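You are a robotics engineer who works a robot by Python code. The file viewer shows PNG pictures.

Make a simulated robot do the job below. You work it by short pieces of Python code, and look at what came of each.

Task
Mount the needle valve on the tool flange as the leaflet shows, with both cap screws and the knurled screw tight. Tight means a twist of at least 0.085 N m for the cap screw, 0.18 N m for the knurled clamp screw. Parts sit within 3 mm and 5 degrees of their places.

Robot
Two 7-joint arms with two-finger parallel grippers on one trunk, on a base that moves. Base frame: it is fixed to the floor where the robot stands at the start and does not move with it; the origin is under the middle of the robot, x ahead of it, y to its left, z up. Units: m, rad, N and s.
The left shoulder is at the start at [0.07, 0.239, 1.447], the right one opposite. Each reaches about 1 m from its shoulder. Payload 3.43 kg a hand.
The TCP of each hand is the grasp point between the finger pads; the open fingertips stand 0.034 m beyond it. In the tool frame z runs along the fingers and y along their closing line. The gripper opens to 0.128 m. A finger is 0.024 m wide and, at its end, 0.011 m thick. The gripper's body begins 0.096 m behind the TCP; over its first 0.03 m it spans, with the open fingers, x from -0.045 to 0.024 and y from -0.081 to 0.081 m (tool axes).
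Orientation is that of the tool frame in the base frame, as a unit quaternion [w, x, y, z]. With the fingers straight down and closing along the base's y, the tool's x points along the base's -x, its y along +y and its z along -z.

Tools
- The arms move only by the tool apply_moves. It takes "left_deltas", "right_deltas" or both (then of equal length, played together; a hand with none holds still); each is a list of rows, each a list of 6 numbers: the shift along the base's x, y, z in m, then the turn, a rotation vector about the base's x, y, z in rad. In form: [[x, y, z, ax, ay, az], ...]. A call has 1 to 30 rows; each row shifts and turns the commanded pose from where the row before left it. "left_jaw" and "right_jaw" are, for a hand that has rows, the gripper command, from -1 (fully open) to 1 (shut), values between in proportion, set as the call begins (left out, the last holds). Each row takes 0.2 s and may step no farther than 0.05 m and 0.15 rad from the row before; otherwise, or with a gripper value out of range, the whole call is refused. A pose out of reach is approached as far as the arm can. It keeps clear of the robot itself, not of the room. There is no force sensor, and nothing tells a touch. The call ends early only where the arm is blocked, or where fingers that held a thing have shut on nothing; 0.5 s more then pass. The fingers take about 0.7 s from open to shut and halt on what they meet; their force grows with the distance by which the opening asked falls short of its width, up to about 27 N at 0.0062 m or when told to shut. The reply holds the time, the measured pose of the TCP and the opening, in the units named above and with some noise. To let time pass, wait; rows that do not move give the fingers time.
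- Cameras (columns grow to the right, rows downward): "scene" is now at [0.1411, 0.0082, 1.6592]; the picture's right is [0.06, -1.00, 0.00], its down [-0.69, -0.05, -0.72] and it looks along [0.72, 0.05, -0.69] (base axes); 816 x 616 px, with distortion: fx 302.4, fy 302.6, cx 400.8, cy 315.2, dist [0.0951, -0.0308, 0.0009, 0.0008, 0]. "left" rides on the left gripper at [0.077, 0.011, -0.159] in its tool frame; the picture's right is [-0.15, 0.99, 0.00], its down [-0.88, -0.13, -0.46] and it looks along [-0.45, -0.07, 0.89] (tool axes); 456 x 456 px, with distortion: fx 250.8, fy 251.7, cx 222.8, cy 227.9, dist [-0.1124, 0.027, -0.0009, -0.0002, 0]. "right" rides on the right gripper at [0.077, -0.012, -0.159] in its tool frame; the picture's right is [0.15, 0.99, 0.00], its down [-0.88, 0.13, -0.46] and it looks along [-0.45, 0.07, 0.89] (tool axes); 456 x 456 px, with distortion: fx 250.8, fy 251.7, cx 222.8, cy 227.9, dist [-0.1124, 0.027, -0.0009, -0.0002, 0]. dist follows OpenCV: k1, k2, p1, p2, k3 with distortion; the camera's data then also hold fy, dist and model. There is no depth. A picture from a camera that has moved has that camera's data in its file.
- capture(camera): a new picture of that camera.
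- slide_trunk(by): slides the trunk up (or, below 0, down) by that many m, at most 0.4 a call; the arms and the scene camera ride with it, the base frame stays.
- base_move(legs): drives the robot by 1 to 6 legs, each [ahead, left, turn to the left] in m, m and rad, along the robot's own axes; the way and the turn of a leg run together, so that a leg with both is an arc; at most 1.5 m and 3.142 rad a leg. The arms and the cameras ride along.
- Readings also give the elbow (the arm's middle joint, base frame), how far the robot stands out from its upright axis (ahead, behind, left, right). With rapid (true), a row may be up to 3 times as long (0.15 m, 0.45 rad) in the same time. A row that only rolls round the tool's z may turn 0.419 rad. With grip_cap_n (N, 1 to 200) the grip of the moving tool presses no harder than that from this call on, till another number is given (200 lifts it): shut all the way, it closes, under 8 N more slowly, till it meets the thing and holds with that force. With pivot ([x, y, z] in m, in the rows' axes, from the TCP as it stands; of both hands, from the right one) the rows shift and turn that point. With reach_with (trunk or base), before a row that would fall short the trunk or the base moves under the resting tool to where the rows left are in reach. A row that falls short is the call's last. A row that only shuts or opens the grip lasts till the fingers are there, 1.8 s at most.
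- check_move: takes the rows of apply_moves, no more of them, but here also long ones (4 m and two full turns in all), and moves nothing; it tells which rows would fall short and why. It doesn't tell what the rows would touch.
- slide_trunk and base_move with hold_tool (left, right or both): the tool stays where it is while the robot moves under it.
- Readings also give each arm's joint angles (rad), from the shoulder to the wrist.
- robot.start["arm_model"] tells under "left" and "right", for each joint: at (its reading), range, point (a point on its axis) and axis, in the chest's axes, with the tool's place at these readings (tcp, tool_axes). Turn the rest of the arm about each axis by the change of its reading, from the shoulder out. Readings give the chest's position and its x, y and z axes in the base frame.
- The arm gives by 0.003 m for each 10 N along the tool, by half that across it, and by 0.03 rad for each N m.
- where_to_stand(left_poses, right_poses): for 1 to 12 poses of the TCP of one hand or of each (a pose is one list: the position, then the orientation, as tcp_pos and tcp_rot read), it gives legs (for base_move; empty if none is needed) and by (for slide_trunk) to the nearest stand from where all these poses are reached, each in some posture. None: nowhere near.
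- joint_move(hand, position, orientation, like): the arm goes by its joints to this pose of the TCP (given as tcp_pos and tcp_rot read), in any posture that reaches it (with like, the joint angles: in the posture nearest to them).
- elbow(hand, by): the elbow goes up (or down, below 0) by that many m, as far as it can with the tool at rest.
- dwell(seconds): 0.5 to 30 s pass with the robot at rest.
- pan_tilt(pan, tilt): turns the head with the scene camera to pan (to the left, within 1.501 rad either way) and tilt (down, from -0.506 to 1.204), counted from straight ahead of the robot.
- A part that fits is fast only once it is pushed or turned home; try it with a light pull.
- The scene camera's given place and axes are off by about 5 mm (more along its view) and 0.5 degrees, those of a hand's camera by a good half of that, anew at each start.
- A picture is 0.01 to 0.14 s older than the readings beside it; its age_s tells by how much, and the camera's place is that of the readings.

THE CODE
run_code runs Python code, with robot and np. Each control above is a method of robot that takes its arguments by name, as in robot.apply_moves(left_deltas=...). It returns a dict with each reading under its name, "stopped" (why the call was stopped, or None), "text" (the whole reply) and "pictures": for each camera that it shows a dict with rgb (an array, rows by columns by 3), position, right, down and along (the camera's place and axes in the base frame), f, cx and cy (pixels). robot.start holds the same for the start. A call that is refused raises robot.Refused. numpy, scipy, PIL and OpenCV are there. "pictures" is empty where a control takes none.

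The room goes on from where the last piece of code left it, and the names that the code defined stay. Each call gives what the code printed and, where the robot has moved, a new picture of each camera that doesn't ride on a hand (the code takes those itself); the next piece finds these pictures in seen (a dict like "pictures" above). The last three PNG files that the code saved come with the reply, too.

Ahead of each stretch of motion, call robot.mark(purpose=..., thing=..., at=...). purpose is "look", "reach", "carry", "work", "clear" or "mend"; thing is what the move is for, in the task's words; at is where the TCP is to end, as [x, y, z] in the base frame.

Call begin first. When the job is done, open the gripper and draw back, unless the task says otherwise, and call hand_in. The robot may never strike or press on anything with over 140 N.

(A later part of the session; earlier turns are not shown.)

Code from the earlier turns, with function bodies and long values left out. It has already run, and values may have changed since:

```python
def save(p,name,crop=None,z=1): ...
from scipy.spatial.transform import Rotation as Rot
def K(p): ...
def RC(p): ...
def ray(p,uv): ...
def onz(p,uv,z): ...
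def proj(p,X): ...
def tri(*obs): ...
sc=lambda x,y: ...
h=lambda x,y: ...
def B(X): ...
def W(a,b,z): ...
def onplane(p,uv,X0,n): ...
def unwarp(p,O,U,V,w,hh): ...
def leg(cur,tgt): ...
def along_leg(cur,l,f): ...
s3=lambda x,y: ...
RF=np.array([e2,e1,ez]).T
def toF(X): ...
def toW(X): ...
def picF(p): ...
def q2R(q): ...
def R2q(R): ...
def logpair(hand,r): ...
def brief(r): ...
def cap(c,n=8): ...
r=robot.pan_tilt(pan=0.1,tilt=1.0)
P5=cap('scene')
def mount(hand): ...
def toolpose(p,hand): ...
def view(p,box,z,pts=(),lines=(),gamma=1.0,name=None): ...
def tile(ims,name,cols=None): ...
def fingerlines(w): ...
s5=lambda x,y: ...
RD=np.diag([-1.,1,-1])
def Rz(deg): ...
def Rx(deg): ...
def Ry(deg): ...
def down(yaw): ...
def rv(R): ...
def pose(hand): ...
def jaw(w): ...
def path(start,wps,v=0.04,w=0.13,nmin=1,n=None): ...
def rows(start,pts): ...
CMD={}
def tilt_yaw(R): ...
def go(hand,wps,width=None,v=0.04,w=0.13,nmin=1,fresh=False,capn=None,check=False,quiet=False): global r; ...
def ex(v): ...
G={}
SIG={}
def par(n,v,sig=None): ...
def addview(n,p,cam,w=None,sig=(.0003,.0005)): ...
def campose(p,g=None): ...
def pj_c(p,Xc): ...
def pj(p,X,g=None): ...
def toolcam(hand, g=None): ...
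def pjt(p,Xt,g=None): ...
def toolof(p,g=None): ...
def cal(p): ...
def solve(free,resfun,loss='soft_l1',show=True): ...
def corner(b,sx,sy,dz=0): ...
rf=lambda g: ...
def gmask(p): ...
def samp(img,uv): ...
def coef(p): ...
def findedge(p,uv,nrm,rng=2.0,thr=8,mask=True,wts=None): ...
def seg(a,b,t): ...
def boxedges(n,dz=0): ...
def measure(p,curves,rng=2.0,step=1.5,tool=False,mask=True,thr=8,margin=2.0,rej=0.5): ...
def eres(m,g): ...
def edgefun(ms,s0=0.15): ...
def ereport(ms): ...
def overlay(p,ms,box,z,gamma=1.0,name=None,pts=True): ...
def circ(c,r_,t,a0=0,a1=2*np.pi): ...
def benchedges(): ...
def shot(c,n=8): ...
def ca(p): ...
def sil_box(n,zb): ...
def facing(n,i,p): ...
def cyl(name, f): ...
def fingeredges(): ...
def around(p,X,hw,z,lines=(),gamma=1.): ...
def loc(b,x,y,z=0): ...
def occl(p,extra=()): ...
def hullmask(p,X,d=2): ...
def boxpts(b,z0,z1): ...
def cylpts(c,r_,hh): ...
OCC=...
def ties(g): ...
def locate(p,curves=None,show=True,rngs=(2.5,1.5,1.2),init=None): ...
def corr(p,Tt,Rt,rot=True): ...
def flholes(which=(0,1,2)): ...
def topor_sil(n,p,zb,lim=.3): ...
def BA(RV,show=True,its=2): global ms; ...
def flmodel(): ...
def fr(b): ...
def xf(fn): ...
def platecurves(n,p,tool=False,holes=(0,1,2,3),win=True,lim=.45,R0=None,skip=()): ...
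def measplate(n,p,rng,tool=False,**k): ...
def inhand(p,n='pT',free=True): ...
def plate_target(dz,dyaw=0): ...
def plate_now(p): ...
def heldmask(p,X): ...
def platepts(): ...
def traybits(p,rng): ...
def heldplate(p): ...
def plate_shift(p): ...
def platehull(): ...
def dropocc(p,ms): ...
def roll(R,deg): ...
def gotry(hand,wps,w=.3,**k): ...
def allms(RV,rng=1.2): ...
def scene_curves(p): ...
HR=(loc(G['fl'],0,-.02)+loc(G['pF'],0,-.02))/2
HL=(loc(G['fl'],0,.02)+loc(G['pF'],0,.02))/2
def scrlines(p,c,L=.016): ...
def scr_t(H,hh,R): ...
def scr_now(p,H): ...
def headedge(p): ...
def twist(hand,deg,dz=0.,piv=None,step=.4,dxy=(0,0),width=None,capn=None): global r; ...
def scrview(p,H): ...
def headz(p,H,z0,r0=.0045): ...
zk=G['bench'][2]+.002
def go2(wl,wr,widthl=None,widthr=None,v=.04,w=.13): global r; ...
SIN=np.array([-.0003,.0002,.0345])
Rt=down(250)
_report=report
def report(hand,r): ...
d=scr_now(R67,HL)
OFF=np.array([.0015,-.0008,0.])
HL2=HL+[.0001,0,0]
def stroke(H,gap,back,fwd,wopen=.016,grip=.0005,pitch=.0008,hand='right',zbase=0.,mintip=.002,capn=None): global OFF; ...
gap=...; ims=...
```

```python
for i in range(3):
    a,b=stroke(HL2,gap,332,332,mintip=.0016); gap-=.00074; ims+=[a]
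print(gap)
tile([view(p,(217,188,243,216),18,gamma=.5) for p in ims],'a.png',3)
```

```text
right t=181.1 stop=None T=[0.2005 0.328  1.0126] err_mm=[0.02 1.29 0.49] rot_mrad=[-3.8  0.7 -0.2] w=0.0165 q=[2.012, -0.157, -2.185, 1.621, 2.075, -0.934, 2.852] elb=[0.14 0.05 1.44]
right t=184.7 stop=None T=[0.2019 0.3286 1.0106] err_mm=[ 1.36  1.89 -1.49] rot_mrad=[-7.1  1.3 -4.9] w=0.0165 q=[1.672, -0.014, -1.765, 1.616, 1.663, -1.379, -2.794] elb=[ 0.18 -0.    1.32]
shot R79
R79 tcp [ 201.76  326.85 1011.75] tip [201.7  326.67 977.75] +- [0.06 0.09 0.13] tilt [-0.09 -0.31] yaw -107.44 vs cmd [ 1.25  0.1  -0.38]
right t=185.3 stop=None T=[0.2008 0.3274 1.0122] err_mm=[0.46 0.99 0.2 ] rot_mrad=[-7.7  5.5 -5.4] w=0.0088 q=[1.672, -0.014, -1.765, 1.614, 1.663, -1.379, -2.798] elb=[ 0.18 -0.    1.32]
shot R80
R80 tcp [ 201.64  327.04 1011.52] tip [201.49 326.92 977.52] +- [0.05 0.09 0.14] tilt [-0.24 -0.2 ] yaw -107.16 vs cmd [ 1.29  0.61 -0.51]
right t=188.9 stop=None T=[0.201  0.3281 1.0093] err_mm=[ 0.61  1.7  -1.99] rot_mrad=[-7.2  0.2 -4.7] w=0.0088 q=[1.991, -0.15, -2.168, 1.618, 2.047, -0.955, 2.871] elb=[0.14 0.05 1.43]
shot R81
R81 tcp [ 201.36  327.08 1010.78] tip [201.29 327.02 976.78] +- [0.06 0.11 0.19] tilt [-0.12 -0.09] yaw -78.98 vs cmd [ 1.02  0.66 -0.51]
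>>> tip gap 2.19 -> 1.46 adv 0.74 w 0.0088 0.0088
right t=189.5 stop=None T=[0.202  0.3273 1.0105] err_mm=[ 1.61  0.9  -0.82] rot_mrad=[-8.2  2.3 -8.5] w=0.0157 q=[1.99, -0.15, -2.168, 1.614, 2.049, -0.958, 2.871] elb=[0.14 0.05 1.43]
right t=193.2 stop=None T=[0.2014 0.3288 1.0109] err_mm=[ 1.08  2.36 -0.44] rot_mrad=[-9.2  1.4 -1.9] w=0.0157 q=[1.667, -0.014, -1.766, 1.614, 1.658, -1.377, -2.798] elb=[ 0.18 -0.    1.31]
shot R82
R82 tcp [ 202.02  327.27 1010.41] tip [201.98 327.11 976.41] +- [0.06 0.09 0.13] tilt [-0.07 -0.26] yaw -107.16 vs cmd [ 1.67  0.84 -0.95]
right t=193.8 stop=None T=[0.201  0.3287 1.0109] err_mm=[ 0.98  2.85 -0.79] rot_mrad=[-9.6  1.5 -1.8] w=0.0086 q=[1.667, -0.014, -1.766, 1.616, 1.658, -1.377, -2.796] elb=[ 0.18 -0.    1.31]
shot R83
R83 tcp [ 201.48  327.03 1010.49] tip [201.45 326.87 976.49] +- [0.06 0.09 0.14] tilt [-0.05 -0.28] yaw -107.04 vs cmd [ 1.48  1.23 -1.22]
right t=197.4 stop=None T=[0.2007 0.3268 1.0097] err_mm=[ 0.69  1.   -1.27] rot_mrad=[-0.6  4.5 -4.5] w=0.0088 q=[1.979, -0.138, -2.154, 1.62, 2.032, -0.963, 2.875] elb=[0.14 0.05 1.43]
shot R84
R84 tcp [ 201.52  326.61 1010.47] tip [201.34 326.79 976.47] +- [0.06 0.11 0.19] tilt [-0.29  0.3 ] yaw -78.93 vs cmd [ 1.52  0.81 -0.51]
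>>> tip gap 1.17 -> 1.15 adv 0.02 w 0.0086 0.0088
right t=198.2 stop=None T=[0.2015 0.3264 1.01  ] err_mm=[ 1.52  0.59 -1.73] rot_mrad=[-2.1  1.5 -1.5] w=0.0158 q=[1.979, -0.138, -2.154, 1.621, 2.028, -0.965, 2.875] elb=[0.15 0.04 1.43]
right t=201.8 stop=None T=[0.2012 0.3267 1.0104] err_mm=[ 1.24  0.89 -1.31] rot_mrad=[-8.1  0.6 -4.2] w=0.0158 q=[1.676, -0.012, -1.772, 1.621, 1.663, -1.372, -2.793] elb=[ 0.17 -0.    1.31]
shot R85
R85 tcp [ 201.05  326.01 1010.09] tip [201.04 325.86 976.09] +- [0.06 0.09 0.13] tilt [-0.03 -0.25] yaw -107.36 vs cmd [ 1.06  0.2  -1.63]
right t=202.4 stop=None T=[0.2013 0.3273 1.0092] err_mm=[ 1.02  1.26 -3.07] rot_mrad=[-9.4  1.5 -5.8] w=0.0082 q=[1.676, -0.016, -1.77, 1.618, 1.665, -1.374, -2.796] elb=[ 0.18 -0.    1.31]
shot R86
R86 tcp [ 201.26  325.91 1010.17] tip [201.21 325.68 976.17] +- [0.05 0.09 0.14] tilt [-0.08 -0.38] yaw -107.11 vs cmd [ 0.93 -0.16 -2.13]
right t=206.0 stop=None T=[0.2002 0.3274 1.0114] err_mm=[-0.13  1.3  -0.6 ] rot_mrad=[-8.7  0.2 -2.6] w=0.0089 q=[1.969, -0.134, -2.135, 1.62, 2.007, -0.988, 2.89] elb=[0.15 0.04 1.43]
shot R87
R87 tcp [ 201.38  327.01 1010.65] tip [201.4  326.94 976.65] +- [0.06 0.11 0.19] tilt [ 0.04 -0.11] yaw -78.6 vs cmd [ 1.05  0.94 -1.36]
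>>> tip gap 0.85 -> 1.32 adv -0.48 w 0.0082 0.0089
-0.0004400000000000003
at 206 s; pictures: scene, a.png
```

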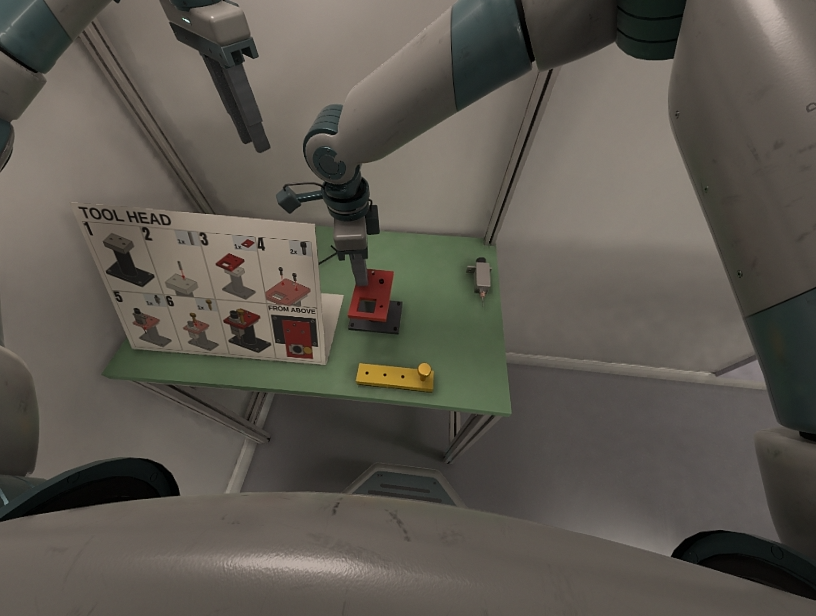

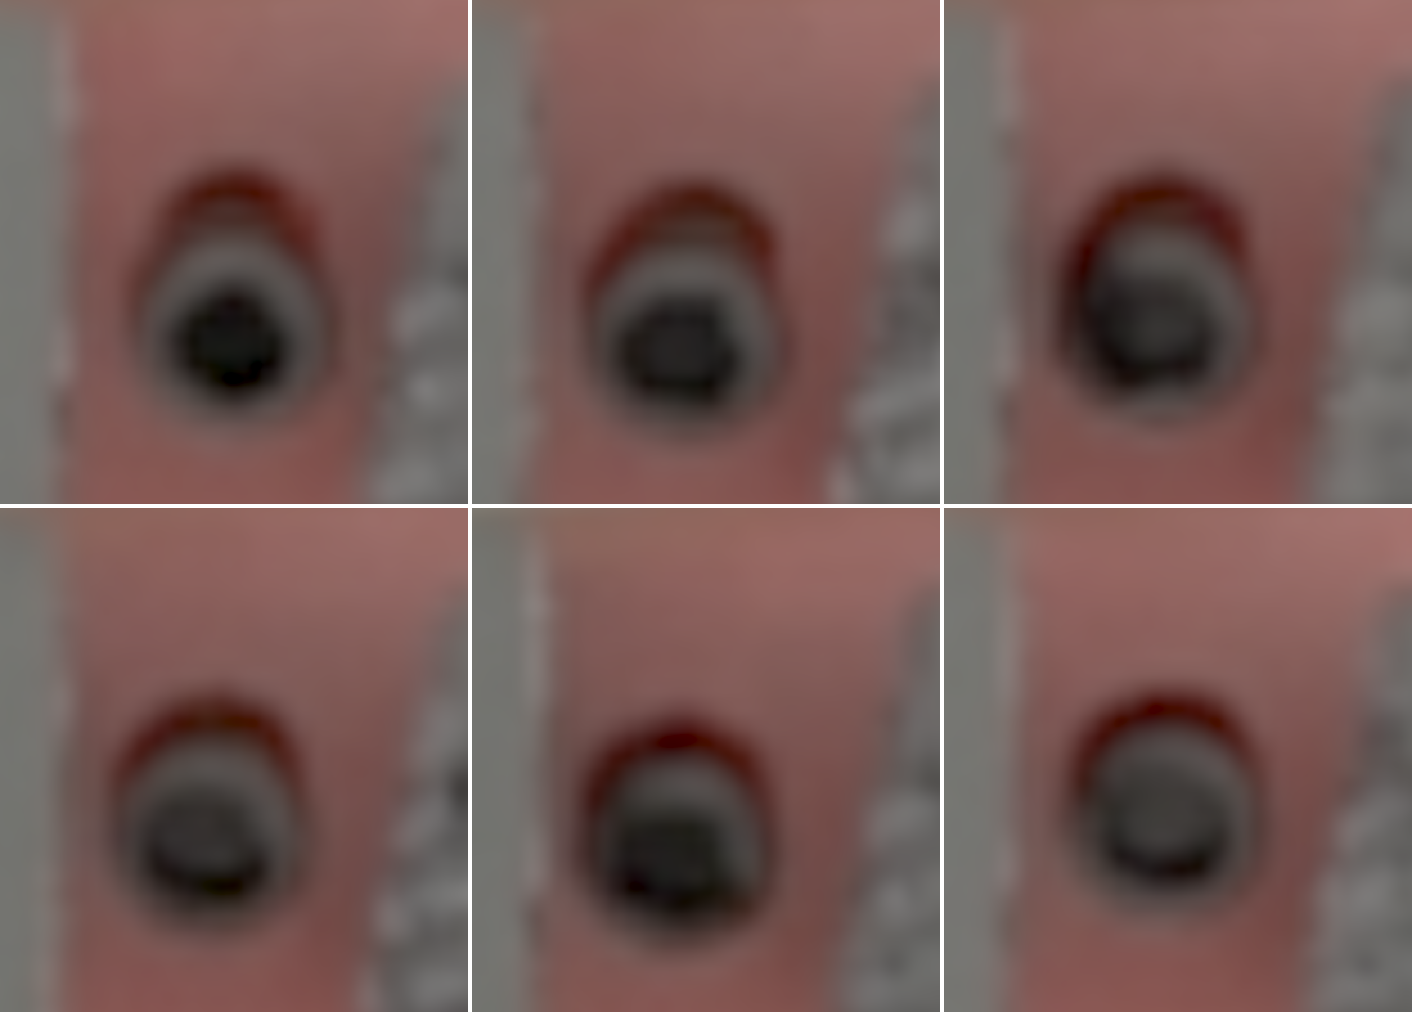

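```python
robot.mark(purpose="clear",thing="second cap screw",at=list(toW(HL+[0,0,.06])))
go('right',[(None,None)],width=.024); shot('right',16); locate(R88,show=False)
AM=robot.start['arm_model']
def fk(hand,q):
    m=AM[hand]; R=np.eye(3); t=np.zeros(3); pts=[];axs=[]
    for i in range(7):
        p=np.array(m['point'][i]); a=np.array(m['axis'][i]); a/=np.linalg.norm(a); pts.append(R@p+t); axs.append(R@a)
        Ri=ex(a*(q[i]-m['at'][i])); t=R@(p-Ri@p)+t; R=R@Ri
    Rc=RF.T@np.array(r['chest axes']).T; oc=toF(r['chest position'])
    return oc+Rc@(R@np.array(m['tcp'])+t),Rc@R@np.array(m['tool_axes']).T,oc+np.array(pts)@Rc.T,np.array(axs)@Rc.T
def sim(hand,q,wps,elb=None,verbose=True):
    q=np.array(q,float); T,R,_,_=fk(hand,q); cur=(T,Rot.from_matrix(R).as_matrix()); rg=np.array(AM[hand]['range'])
    for wp in wps:
        pts=path(cur,[wp],.01,.04); ymax=-9; mq=9; lo=9
        for p,Rt in pts:
            for it in range(4):
                T,R,P,A=fk(hand,q); J=np.r_[np.cross(A,T-P).T,A.T]; e=np.r_[p-T,rv(Rt@R.T)]; q+=J.T@np.linalg.solve(J@J.T+1e-5*np.eye(6),e)
            ymax=max(ymax,P[3][1]); mq=min(mq,np.min(np.minimum(q-rg[:,0],rg[:,1]-q)))
            X=np.r_[seg(P[3],P[5],np.linspace(0,1,20)),seg(P[5],T-.1*R[:,2],np.linspace(0,1,8))]; lo=min(lo,np.min(np.linalg.norm(X[:,None]-OCC['leaf'][0]()[None],axis=2)))
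        cur=pts[-1]
        if verbose: print(np.round(q,2),'elbow',np.round(P[3],2),'wrist',np.round(P[5],2),'ymax',round(ymax,2),'margin',round(mq,2),'leaf',round(lo,3),'err',round(np.linalg.norm(e),4))
    return q
def swing(hand,q,dz):
    q=np.array(q,float); T0,R0_,P,A=fk(hand,q); z1=P[3][2]+dz
    for i in range(300):
        T,R,P,A=fk(hand,q); J=np.r_[np.cross(A,T-P).T,A.T]; n=np.linalg.svd(J)[2][-1]; dzn=(fk(hand,q+1e-4*n)[2][3][2]-P[3][2])/1e-4
        q+=np.linalg.pinv(J)@np.r_[T0-T,rv(R0_@R.T)]+n*np.clip((z1-P[3][2])/dzn,-.02,.02)
    return q
for hd in('left','right'): T,R,P,A=fk(hd,r[hd+'_joint angles']); print(T,toF(r[hd+'_tcp_pos']),P[3],toF(r[hd+'_elbow']))
KT=np.array([.3293,.5036,zk]); KB=np.array([.3987,.4443,zk]); ku=(KB-KT)/np.linalg.norm(KB-KT); kyaw=np.degrees(np.arctan2(ku[1],ku[0])); kg=KT+.02*ku; print(kyaw,kg)
def tilted(yaw,pitch): return Rz(yaw)@Ry(-pitch)@RD
for dz in(0,.12,.2):
    q=swing('left',r['left_joint angles'],dz); print('elbow +',dz,np.round(q,2))
    sim('left',q,[(kg+[0,0,.15],down(kyaw)),(kg+[0,0,.033],down(kyaw)),(kg+[0,0,.28],down(kyaw)),([.33,.30,1.17],tilted(-55,45)),([.30,.14,1.15],tilted(-65,90)),([.33,.42,1.2],tilted(-50,45))])
view(R88,(205,175,255,225),16,gamma=.5,name='a.png');
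```

```text
right t=206.6 stop=None T=[0.202  0.3279 1.01  ] err_mm=[ 1.7   1.81 -2.04] rot_mrad=[-8.2  0.2 -7.2] w=0.0238 q=[1.967, -0.134, -2.135, 1.616, 2.009, -0.991, 2.89] elb=[0.15 0.04 1.42]
shot R88
R88 tcp [ 201.8   326.96 1010.48] tip [201.69 326.84 976.48] +- [0.05 0.09 0.15] tilt [-0.18 -0.2 ] yaw -79.24 vs cmd [ 1.47  0.89 -1.53]
[0.3308 0.5158 1.1967] [0.3358 0.5182 1.194 ] [0.0821 0.7057 1.3021] [0.0832 0.7081 1.3033]
[0.197  0.3248 1.0131] [0.2    0.329  1.0094] [0.147  0.0412 1.4238] [0.1487 0.0417 1.4245]
-40.51279125369459 [0.3445 0.4906 0.8423]
elbow + 0 [ 1.61  0.75 -1.2   1.51 -1.57  1.97 -2.99]
[ 1.32  0.74 -1.3   1.54 -1.76  1.66 -3.09] elbow [0.08 0.7  1.2 ] wrist [0.34 0.49 1.23] ymax 0.71 margin -0.08 leaf 0.111 err 0.0
[ 1.17  0.7  -1.35  1.45 -1.87  1.49 -3.13] elbow [0.07 0.69 1.15] wrist [0.34 0.49 1.11] ymax 0.7 margin -0.13 leaf 0.025 err 0.0
[ 1.51  0.72 -1.24  1.52 -1.64  1.86 -3.07] elbow [0.09 0.69 1.27] wrist [0.34 0.49 1.36] ymax 0.7 margin -0.13 leaf 0.028 err 0.0
[ 1.29  0.74 -1.    1.96 -1.77  1.22 -2.97] elbow [0.08 0.7  1.2 ] wrist [0.23 0.44 1.34] ymax 0.71 margin -0.06 leaf 0.16 err 0.0
[ 0.83  0.53 -0.93  2.   -2.13  0.4  -3.11] elbow [0.04 0.63 1.03] wrist [0.2  0.35 1.15] ymax 0.7 margin -0.11 leaf 0.045 err 0.0
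[ 1.3   0.96 -0.93  1.93 -1.61  1.23 -3.1 ] elbow [0.01 0.77 1.22] wrist [0.22 0.55 1.37] ymax 0.77 margin -0.1 leaf 0.047 err 0.0
elbow + 0.12 [ 2.05  0.75 -1.94  1.51 -1.22  1.57 -3.06]
[ 1.76  0.71 -2.02  1.54 -1.41  1.25 -3.08] elbow [0.09 0.69 1.33] wrist [0.34 0.49 1.23] ymax 0.71 margin -0.08 leaf 0.132 err 0.0
[ 1.58  0.66 -2.06  1.45 -1.5   1.09 -3.08] elbow [0.11 0.67 1.26] wrist [0.34 0.49 1.11] ymax 0.69 margin -0.08 leaf 0.077 err 0.0
[ 1.94  0.71 -1.96  1.52 -1.29  1.45 -3.11] elbow [0.07 0.69 1.39] wrist [0.34 0.49 1.36] ymax 0.69 margin -0.11 leaf 0.08 err 0.0
[ 1.83  0.81 -1.76  1.96 -1.57  0.73 -2.91] elbow [0.06 0.72 1.35] wrist [0.23 0.44 1.34] ymax 0.73 margin -0.11 leaf 0.16 err 0.0
[ 1.05  0.63 -1.25  2.   -2.62  0.21 -2.48] elbow [0.07 0.66 1.11] wrist [0.2  0.35 1.15] ymax 0.73 margin 0.1 leaf 0.049 err 0.0
[ 2.02  1.02 -1.92  1.93 -1.34  0.74 -3.15] elbow [-0.02  0.78  1.38] wrist [0.22 0.55 1.37] ymax 0.78 margin -0.15 leaf 0.051 err 0.0
elbow + 0.2 [ 2.31  0.62 -2.41  1.51 -0.94  1.3  -3.2 ]
[ 1.99  0.56 -2.46  1.54 -1.11  0.97 -3.18] elbow [0.1  0.64 1.41] wrist [0.34 0.49 1.23] ymax 0.67 margin -0.2 leaf 0.132 err 0.0
[ 1.79  0.51 -2.49  1.45 -1.19  0.81 -3.16] elbow [0.13 0.63 1.33] wrist [0.34 0.49 1.11] ymax 0.64 margin -0.18 leaf 0.1 err 0.0
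[ 2.18  0.58 -2.41  1.52 -1.    1.18 -3.24] elbow [0.07 0.65 1.47] wrist [0.34 0.49 1.36] ymax 0.65 margin -0.24 leaf 0.103 err 0.0
[ 2.19  0.68 -2.29  1.96 -1.32  0.37 -2.99] elbow [0.04 0.69 1.46] wrist [0.23 0.44 1.34] ymax 0.69 margin -0.23 leaf 0.16 err 0.0
[ 1.1   0.64 -1.31  2.   -2.81  0.19 -2.26] elbow [0.08 0.67 1.12] wrist [0.2  0.35 1.15] ymax 0.71 margin 0.02 leaf 0.05 err 0.0
[ 2.6   0.36 -3.12  1.93 -2.15 -0.44 -1.98] elbow [-0.02  0.59  1.6 ] wrist [0.22 0.55 1.37] ymax 0.75 margin -0.55 leaf 0.053 err 0.0
at 207 s; pictures: scene, a.png
```

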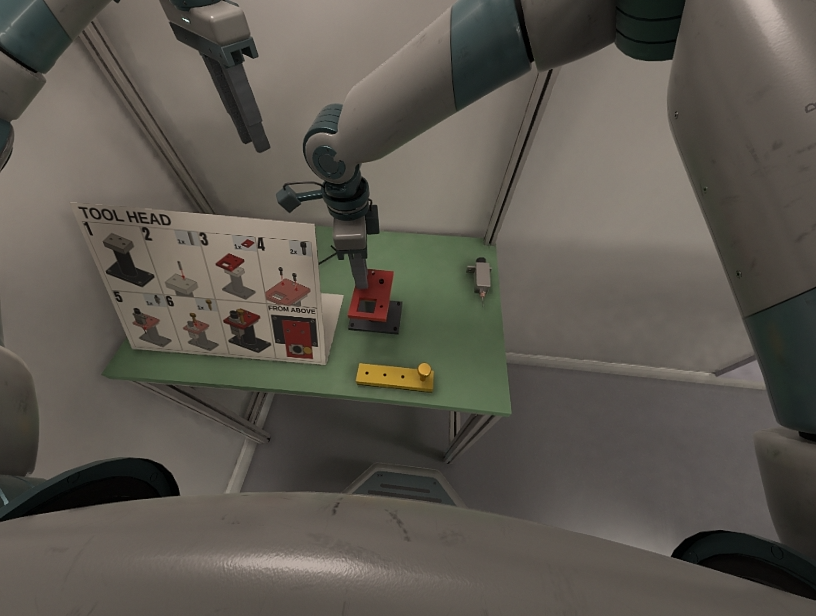

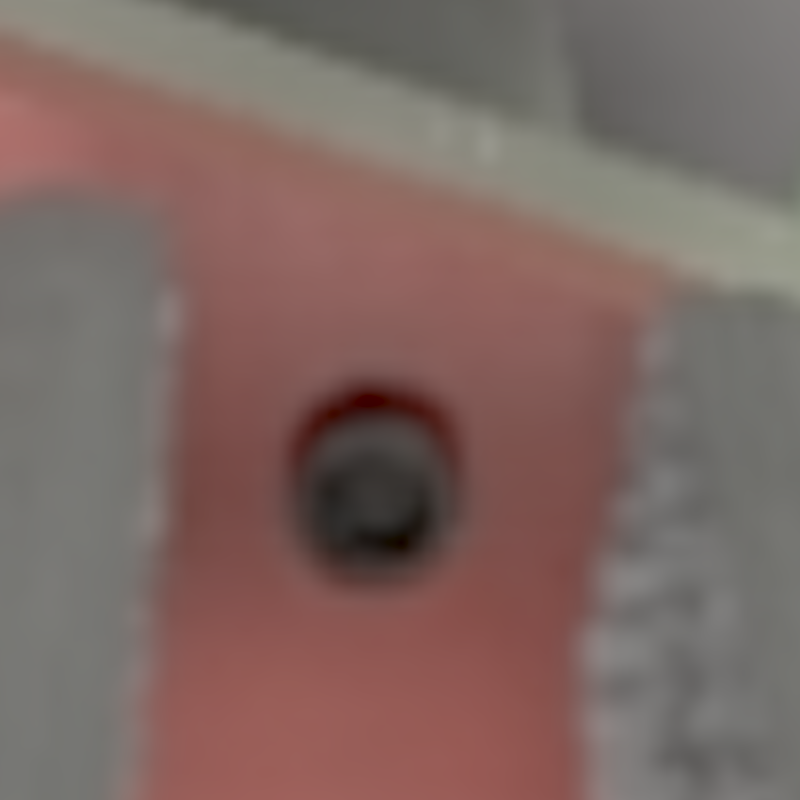

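```python
def handover(yaw,pitch):
    Rl=tilted(yaw,pitch)@Rz(180); u=Rl[:,0]; s_=-Rl[:,1]; Rr=np.array([-s_,np.cross(-u,-s_),-u]).T; return Rl,Rr
RlH,RrH=handover(-80,60); PH_=np.array([.37,.30,1.13]); print(RlH,RrH)
q=swing('left',r['left_joint angles'],.16)
sim('left',q,[([.34,.505,1.12],down(52)),(kg+[0,0,.2],down(kyaw+180)),(kg+[0,0,.033],down(kyaw+180)),(kg+[0,0,.2],down(kyaw+180)),(PH_,RlH),(PH_-.07*RlH[:,2],RlH)])
sim('right',r['right_joint angles'],[([.26,.257,1.03],down(-40)),(PH_+.033*RlH[:,2]+.15*RlH[:,0],RrH),(PH_+.033*RlH[:,2]+.08*RlH[:,0],RrH),(HR+[0,0,.11],down(90))])
robot.mark(purpose="reach",thing="hex key",at=list(toW(kg+[0,0,.033])))
r=robot.elbow(hand='left',by=.16); brief(r); print(r['text'][:200])
```

```text
[[ 0.0868 -0.9848  0.1504]
 [-0.4924 -0.1736 -0.8529]
 [ 0.866   0.     -0.5   ]] [[-0.9848 -0.1504 -0.0868]
 [-0.1736  0.8529  0.4924]
 [ 0.      0.5    -0.866 ]]
[ 2.19  0.6  -2.43  1.54 -1.01  1.17 -1.64] elbow [0.06 0.66 1.47] wrist [0.34 0.5  1.36] ymax 0.69 margin -0.1 leaf 0.171 err 0.0
[ 2.18  0.41 -2.73  1.55 -0.79  0.86 -0.22] elbow [0.09 0.6  1.48] wrist [0.34 0.49 1.28] ymax 0.66 margin -0.16 leaf 0.138 err 0.0
[ 1.88  0.36 -2.77  1.45 -0.86  0.63 -0.19] elbow [0.14 0.58 1.37] wrist [0.34 0.49 1.11] ymax 0.6 margin -0.2 leaf 0.108 err 0.0
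[ 2.18  0.41 -2.73  1.55 -0.79  0.86 -0.22] elbow [0.09 0.6  1.48] wrist [0.34 0.49 1.28] ymax 0.6 margin -0.2 leaf 0.11 err 0.0
[ 1.71  0.77 -1.87  1.58 -0.51  0.65 -1.19] elbow [0.08 0.71 1.31] wrist [0.33 0.5  1.25] ymax 0.71 margin -0.16 leaf 0.137 err 0.0
[ 1.77  0.88 -1.86  1.58 -0.49  0.78 -1.2 ] elbow [0.04 0.74 1.33] wrist [0.32 0.56 1.28] ymax 0.74 margin 0.69 leaf 0.161 err 0.0
[ 1.9   0.05 -2.07  1.57  1.94 -1.12  2.05] elbow [ 0.16 -0.04  1.4 ] wrist [0.26 0.26 1.27] ymax 0.04 margin 0.13 leaf 0.072 err 0.0
[ 1.84  0.29 -1.61  1.09  2.2  -1.41  0.64] elbow [ 0.16 -0.14  1.39] wrist [0.41 0.08 1.45] ymax -0.04 margin 0.46 leaf 0.15 err 0.0
[ 1.77  0.27 -1.64  1.15  2.16 -1.3   0.67] elbow [ 0.17 -0.12  1.36] wrist [0.4  0.12 1.39] ymax -0.12 margin 0.6 leaf 0.321 err 0.0
[ 1.81  0.08 -1.74  1.69  1.79 -1.4   0.  ] elbow [ 0.17 -0.05  1.37] wrist [0.2  0.29 1.32] ymax -0.05 margin 0.48 leaf 0.135 err 0.0
t 207.4 stopped None out [0.713, 0.299, 0.598, 0.305] base [-0.3202  0.1952] 0.0002 chest z 1.2768
  left [0.3355 0.5185 1.1941] w 0.0295 q [1.637, 0.761, -1.248, 1.508, -1.545, 1.937, -2.995] elbow [0.0796 0.7098 1.3105]
  right [0.1995 0.3289 1.0095] w 0.0239 q [1.972, -0.138, -2.143, 1.618, 2.018, -0.981, 2.887] elbow [0.1461 0.0409 1.4273]
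clock: 207.4
left_tcp_pos: [1.0284, 0.0684, 1.1941]
left_tcp_rot: [-0.002, 0.8, 0.6, -0.001]
left_gripper_width: 0.0295
left_joint angles: [1.637, 0.761, -1.248, 1.508, -1.545, 1.937, -2.995]
left_elb
at 207 s; pictures: scene
```

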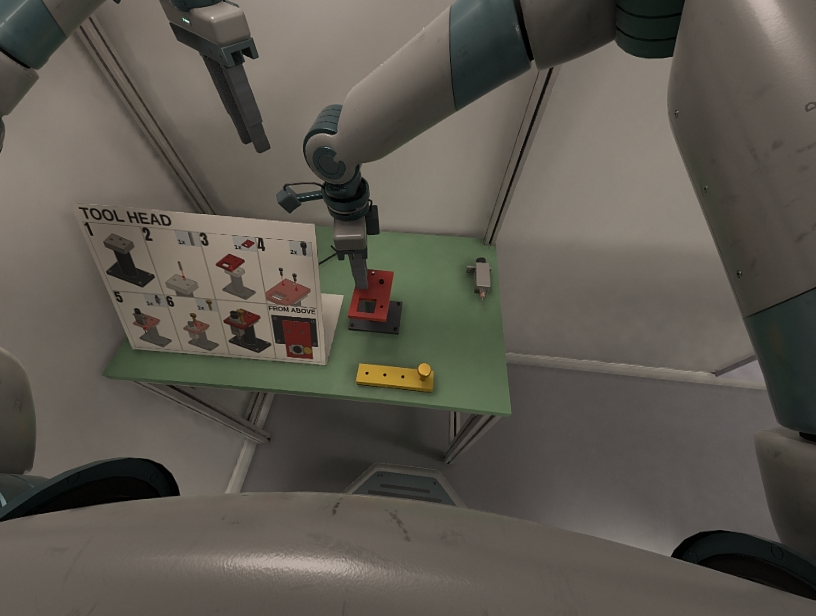

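```python
CMD['left']=pose('left'); c=CMD['right']
go2([([.34,.51,1.15],down(45))],[(c[0]+[0,0,.018],None),([.258,.258,1.03],down(-40))],w=.145)
shot('right',16); locate(R89); shot('left'); locate(L9)
def rectify(p,cen,half=.008,n=320,gamma=.5,lo=None):
    g=np.linspace(-half,half,n); X=np.stack([cen[0]-g[:,None]+0*g[None],cen[1]-g[None]+0*g[:,None],np.full((n,n),cen[2])],-1)
    uv=pj(p,X.reshape(-1,3)).reshape(n,n,2); im=samp(coef(p),uv); return (255*np.clip(im/(lo or 255),0,1)**gamma).astype(np.uint8)
tile([rectify(R89,HL+[0,0,.005],lo=120),rectify(R89,HR+[0,0,.005],lo=120),rectify(R88,HL+[0,0,.005],lo=120),rectify(R59,HR+[0,0,.005],lo=120)],'a.png'); save(R89,'b.png',z=2); save(L9,'c.png',z=2)
```

```text
left t=210.3 stop=None T=[0.339  0.5102 1.1516] err_mm=[-0.99  0.18  1.65] rot_mrad=[-1.3  3.4 -6.6] w=0.0295 q=[1.737, 0.778, -1.532, 1.534, -1.459, 1.728, -1.599] elb=[0.07 0.71 1.33]
right t=210.3 stop=None T=[0.258  0.2574 1.0278] err_mm=[ 0.02 -0.59 -2.15] rot_mrad=[-5.3  1.9 -3.9] w=0.0239 q=[1.913, 0.054, -2.073, 1.595, 1.937, -1.11, 2.072] elb=[ 0.16 -0.04  1.41]
shot R89

R89: tray_f(19) +0.08/0.02  tray_b(72) -0.12/0.15  tray_r(14) +0.31/0.05  bf(23) -0.66/0.05  br(34) +0.24/0.09  lf_r(72) +0.18/0.12  lf_b(34) -0.01/0.07  pF_of(28) +0.41/0.12  pF_ol(89) +0.06/0.22  pF_ob(57) +0.05/0.16  pF_or(105) -0.09/0.24  pF_wb(15) +1.11/0.06  
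v [ 0.68  0.7  -0.49  1.57  1.26 -1.22]
R89 tcp [ 258.46  258.12 1028.36] tip [258.37 258.   994.36] +- [0.07 0.07 0.14] tilt [-0.16 -0.2 ] yaw -40.16 vs cmd [ 0.46  0.12 -1.64]
shot L9

L9: bp_ls(29) -0.83/0.07  bf(28) +0.02/0.07  lf_r(48) -0.76/0.10  lf_b(73) -0.02/0.09  
v [-0.11 -0.56  0.79 -1.16 -0.93 -3.33]
L9 tcp [ 339.03  510.2  1150.8 ] tip [ 339.    510.13 1116.8 ] +- [0.39 0.48 0.6 ] tilt [-0.05 -0.13] yaw 44.76 vs cmd [-0.97  0.2   0.8 ]
at 210 s; pictures: scene, a.png, b.png, c.png
```

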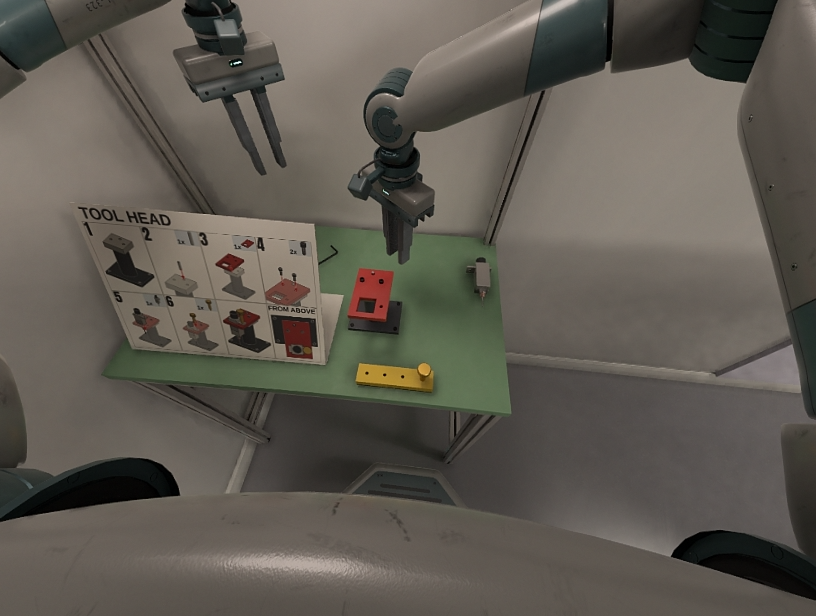

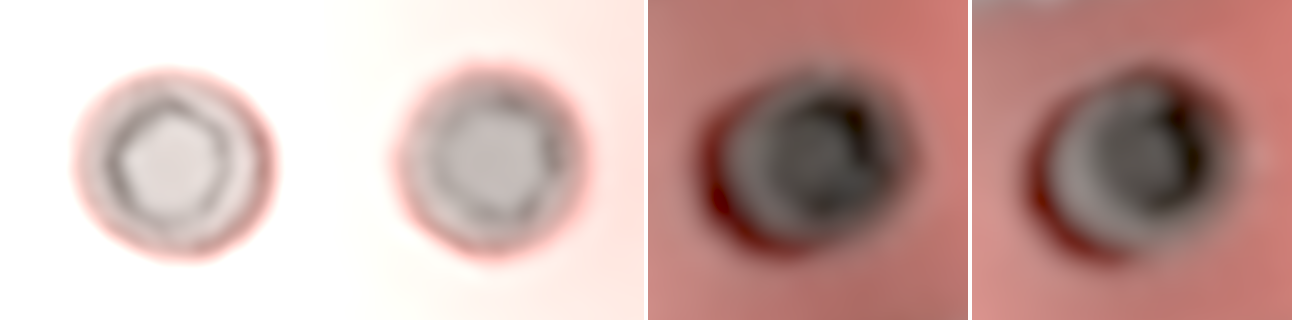

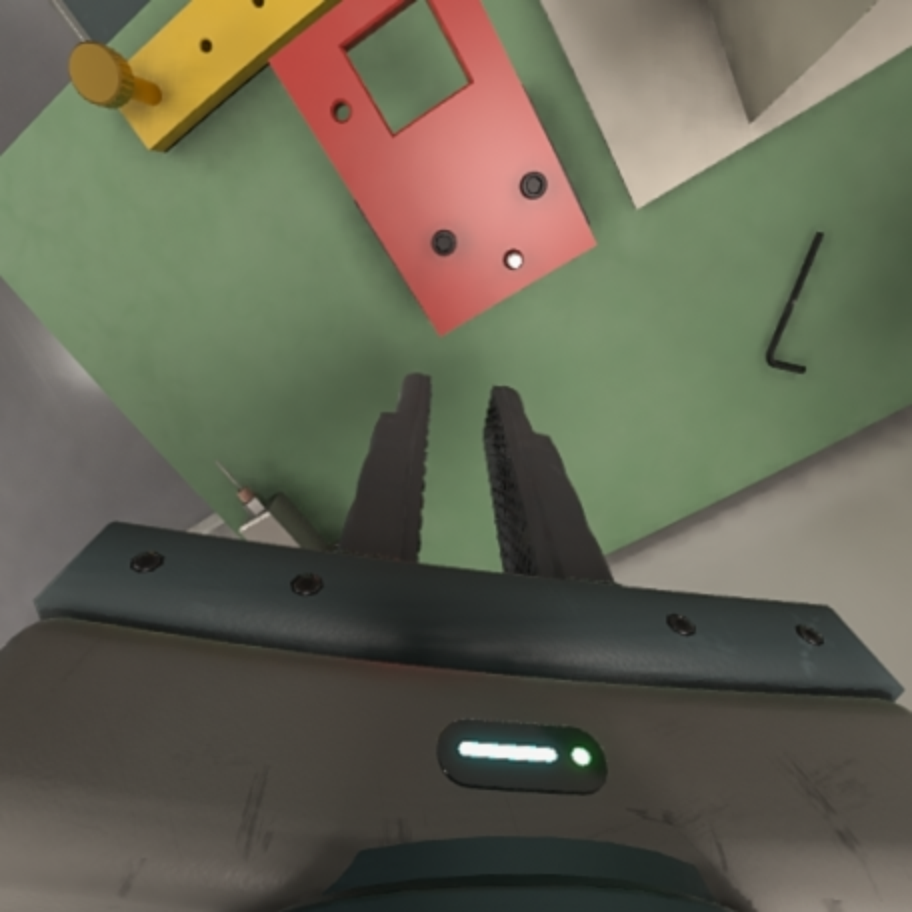

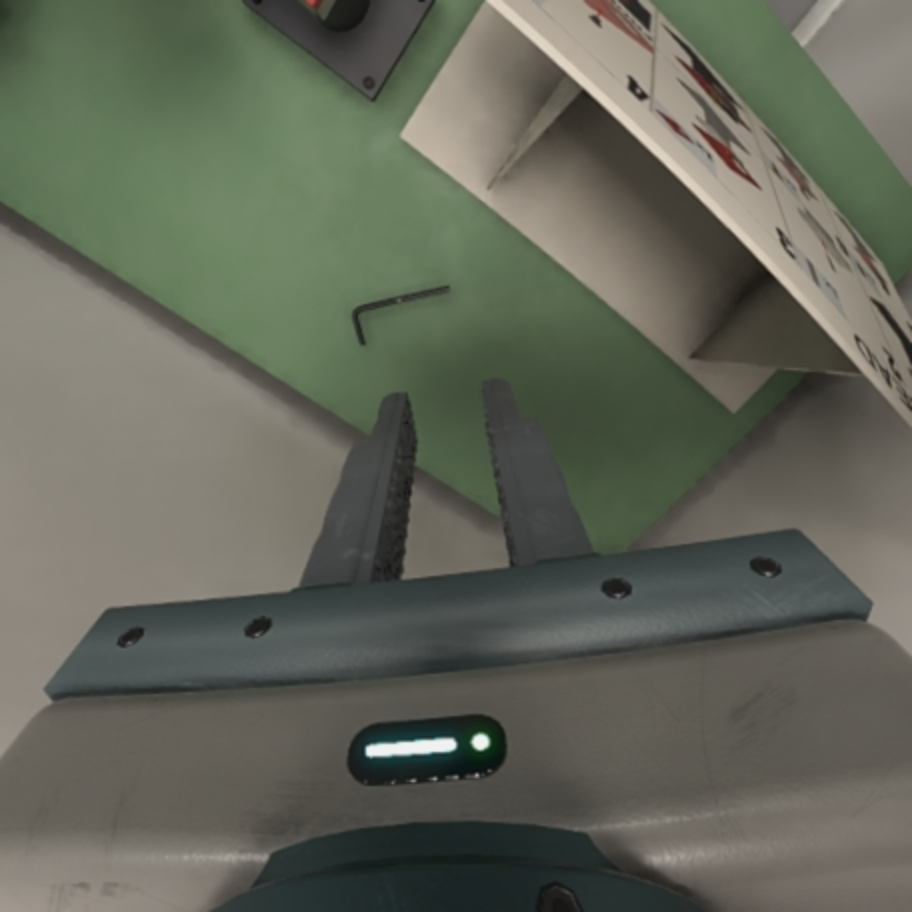

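```python
def refit_plate(ps,free=('pF',)):
    for it in range(3):
        ms=[]
        for p in ps: ms+=dropocc(p,measure(p,scene_curves(p),rng=1.5))
        if it:
            for m in ms: m['w']=1/np.sqrt(1+np.mean(eres(m,G)**2)/.25**2)
        solve(list(free)+['v_'+p['name'] for p in ps],edgefun(ms),show=False)
    print('pF',np.round(G['pF']*1e3,2)); return ms
print(G['pF']*1e3); SIG['pF'][4:]=.001
ms=refit_plate([R85,R88,R89,R64]); ereport(ms)
def headxy(p,H):
    par('hc',[H[0],H[1],.0046],[.002,.002,.001]); cu=cyl('hc',lambda g:(np.r_[g['hc'][:2],H[2]+.005],g['hc'][2],.005))
    for rng in(1.5,1.2):
        ms=measure(p,cu,rng=rng,margin=.3,step=.8,rej=0,mask=False); solve(['hc'],edgefun(ms),show=False)
    return G['hc'].copy()
def hexangle(p,c,rs=np.arange(.0018,.0038,.0002)):
    a=np.linspace(0,2*np.pi,120,endpoint=False); I=np.array([samp(coef(p),pj(p,np.stack([c[0]+r_*np.cos(a),c[1]+r_*np.sin(a),0*a+c[2]],-1))).mean(-1) for r_ in rs])
    dm=np.gradient(I.mean(1),rs); h6=(I*np.exp(6j*a)).mean(1)*2; z=-(h6*dm).sum()/(dm**2).sum()
    return round(np.degrees(np.angle(z))/6,1),round(abs(z)*1e3,3)   # direction of a corner, amplitude mm
for H in(HL,HR):
    c=headxy(R89,H); print(np.round(c*1e3,2),np.round(H*1e3,2),hexangle(R89,np.r_[c[:2],H[2]+.0045]))
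for p,g_ in((R70,.004),(R73,.0033),(R76,.0025),(R79,.0018),(R82,.001),(R85,.0003),(R88,0)): 
    c=headxy(p,HL+[0,0,g_]); print(p['name'],hexangle(p,np.r_[c[:2],HL[2]+.005+g_],np.arange(.0024,.0036,.0002)))
c=headxy(R59,HR); print(hexangle(R59,np.r_[c[:2],HL[2]+.005],np.arange(.0024,.0036,.0002)))
def rect2(p,cen,half=.006,n=500):
    g=np.linspace(-half,half,n); X=np.stack([cen[0]-g[:,None]+0*g[None],cen[1]-g[None]+0*g[:,None],np.full((n,n),cen[2])],-1)
    im=samp(coef(p),pj(p,X.reshape(-1,3)).reshape(n,n,2)).mean(-1); k=np.hypot(g[:,None],g[None])<.004; return np.repeat((255*np.clip((im-im[k].min())/np.ptp(im[k]),0,1)).astype(np.uint8)[...,None],3,-1)
tile([rect2(R89,HL+[0,0,.0045]),rect2(R89,HR+[0,0,.0045])],'a.png')
```

```text
[201.6445 306.6602 975.328    0.6291   2.2612   1.8979]
pF [201.85 307.12 975.41  -4.88   0.59   0.97]

R85: tray_f(45) +0.12/0.11  tray_l(16) +0.00/0.08  bp_fs(24) +0.22/0.18  bp_bs(25) +0.22/0.20  bf(70) -0.20/0.09  lf_r(6) -0.06/0.08  lf_b(76) +0.05/0.09  pF_of(41) -0.01/0.08  pF_ol(28) -0.04/0.09  pF_ob(12) +0.01/0.18  pF_or(6) +0.01/0.07  pF_wl(22) +0.02/0.16  
R88: tray_f(57) +0.13/0.15  tray_l(19) +0.11/0.12  tray_b(69) -0.01/0.12  bp_fs(27) +0.23/0.18  bp_bs(23) +0.28/0.13  bf(83) -0.18/0.17  lf_r(17) +1.06/0.33  pF_of(50) +0.10/0.08  pF_ol(51) -0.00/0.13  pF_ob(6) -0.02/0.06  pF_or(46) -0.11/0.10  pF_wl(25) -0.06/0.14  pF_wb(22) +0.11/0.12  
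R89: tray_f(18) +0.12/0.02  tray_b(72) -0.11/0.19  tray_r(15) +0.12/0.06  bf(24) -0.45/0.07  br(34) +0.12/0.09  lf_r(72) +0.06/0.10  lf_b(34) -0.07/0.07  pF_of(28) +0.18/0.07  pF_ol(89) -0.00/0.09  pF_ob(57) -0.02/0.07  pF_or(105) -0.04/0.10  pF_wb(29) +1.21/0.07  
R64: tray_f(44) +0.12/0.09  bp_fs(19) +0.28/0.14  bp_bs(22) +0.49/0.14  bf(78) -0.14/0.08  lf_r(81) -0.05/0.08  lf_b(63) +0.04/0.07  pF_of(32) -0.02/0.07  pF_ol(63) -0.01/0.10  pF_ob(47) +0.01/0.10  pF_or(12) -0.05/0.06  pF_wl(16) -0.10/0.15  
[201.47 326.46   4.9 ] [201.42 326.38 975.33] (np.float64(13.1), np.float64(0.025))
[201.66 286.49   4.91] [201.55 286.38 975.33] (np.float64(20.8), np.float64(0.05))
R70 (np.float64(-2.0), np.float64(0.029))
R73 (np.float64(8.2), np.float64(0.127))
R76 (np.float64(21.5), np.float64(0.164))
R79 (np.float64(21.7), np.float64(0.039))
R82 (np.float64(19.7), np.float64(0.131))
R85 (np.float64(25.3), np.float64(0.044))
R88 (np.float64(-1.8), np.float64(0.039))
(np.float64(21.6), np.float64(0.088))
at 210 s; pictures: a.png
```

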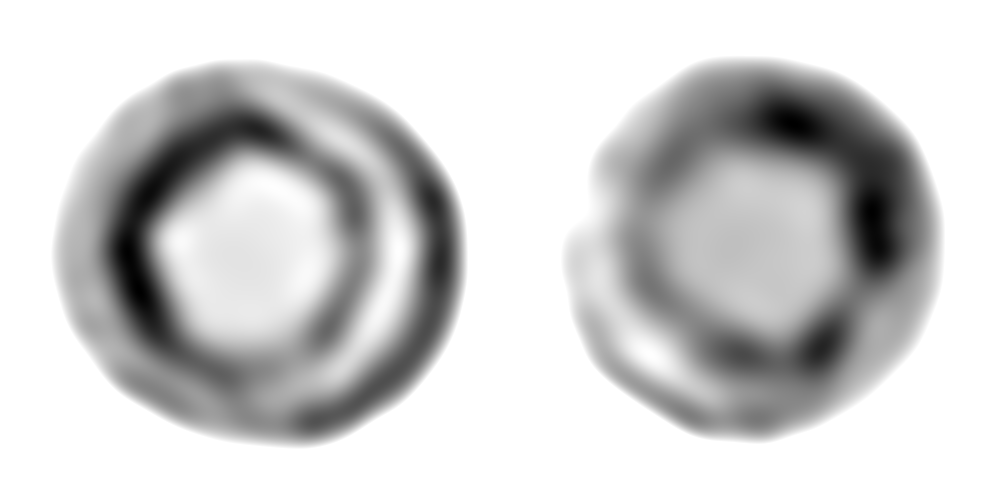

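```python
SL=np.array([.20147,.32646,G['pF'][2]+.005]); SR=np.array([.20166,.28649,G['pF'][2]+.005])
r=robot.elbow(hand='left',by=.08); brief(r)
sim('left',r['left_joint angles'],[(kg+[0,0,.16],down(kyaw+180)),(kg+[0,0,.033],down(kyaw+180))])
CMD['left']=pose('left')
PRH=PH_+.033*RlH[:,2]+.08*RlH[:,0]
go2([(kg+[0,0,.16],down(kyaw+180))],[(PRH+.06*RlH[:,0],RrH)],w=.145,widthl=.024); shot('left'); locate(L10); print(r['stands out'])
sim('left',r['left_joint angles'],[(kg+[0,0,.033],down(kyaw+180))])
save(L10,'c.png',z=2)
```

```text
t 211.6 stopped None out [0.723, 0.299, 0.593, 0.313] base [-0.3202  0.1952] 0.0002 chest z 1.2763
  left [0.3396 0.5088 1.15  ] w 0.0295 q [2.007, 0.74, -1.976, 1.534, -1.25, 1.487, -1.653] elbow [0.0591 0.7014 1.4087]
  right [0.2583 0.2581 1.0269] w 0.0239 q [1.915, 0.054, -2.072, 1.593, 1.939, -1.112, 2.072] elbow [ 0.1616 -0.0377  1.4062]
[ 1.87  0.67 -2.19  1.55 -1.3   1.16  0.04] elbow [0.09 0.68 1.36] wrist [0.34 0.49 1.24] ymax 0.7 margin 0.38 leaf 0.133 err 0.0
[ 1.67  0.62 -2.23  1.45 -1.4   0.99  0.05] elbow [0.12 0.66 1.29] wrist [0.34 0.49 1.11] ymax 0.68 margin 0.34 leaf 0.087 err 0.0
left t=215.4 stop=None T=[0.3461 0.4908 1.0012] err_mm=[ 1.63  0.19 -1.11] rot_mrad=[3.4 3.  8.1] w=0.0238 q=[1.866, 0.674, -2.166, 1.557, -1.321, 1.176, 0.061] elb=[0.09 0.68 1.36]
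right t=215.4 stop=None T=[0.3891 0.2045 1.2336] err_mm=[ 1.99  1.59 -1.14] rot_mrad=[ 1.6 -4.4 -4.5] w=0.0239 q=[1.84, 0.305, -1.613, 1.136, 2.192, -1.375, 0.661] elb=[ 0.16 -0.14  1.39]
shot L10

L10: tray_l(6) -0.11/0.03  tray_b(6) +0.02/0.04  bp_fs(24) +0.03/0.09  bp_ls(35) +0.01/0.05  bp_bs(67) -0.07/0.07  bp_rs(30) -0.01/0.09  bf(13) -0.08/0.11  lf_r(61) -0.05/0.07  lf_b(54) -0.03/0.09  
v [-0.84 -0.9  -0.79 -1.29  1.32 -3.21]
L10 tcp [ 347.01  490.09 1001.59] tip [346.88 490.25 967.59] +- [0.18 0.26 0.46] tilt [-0.23  0.27] yaw 140.15 vs cmd [ 2.51 -0.52 -0.72]
[0.784, 0.299, 0.575, 0.412]
[ 1.65  0.62 -2.21  1.45 -1.41  1.    0.05] elbow [0.11 0.66 1.29] wrist [0.34 0.49 1.11] ymax 0.68 margin 0.36 leaf 0.086 err 0.0
at 215 s; pictures: scene, c.png
```

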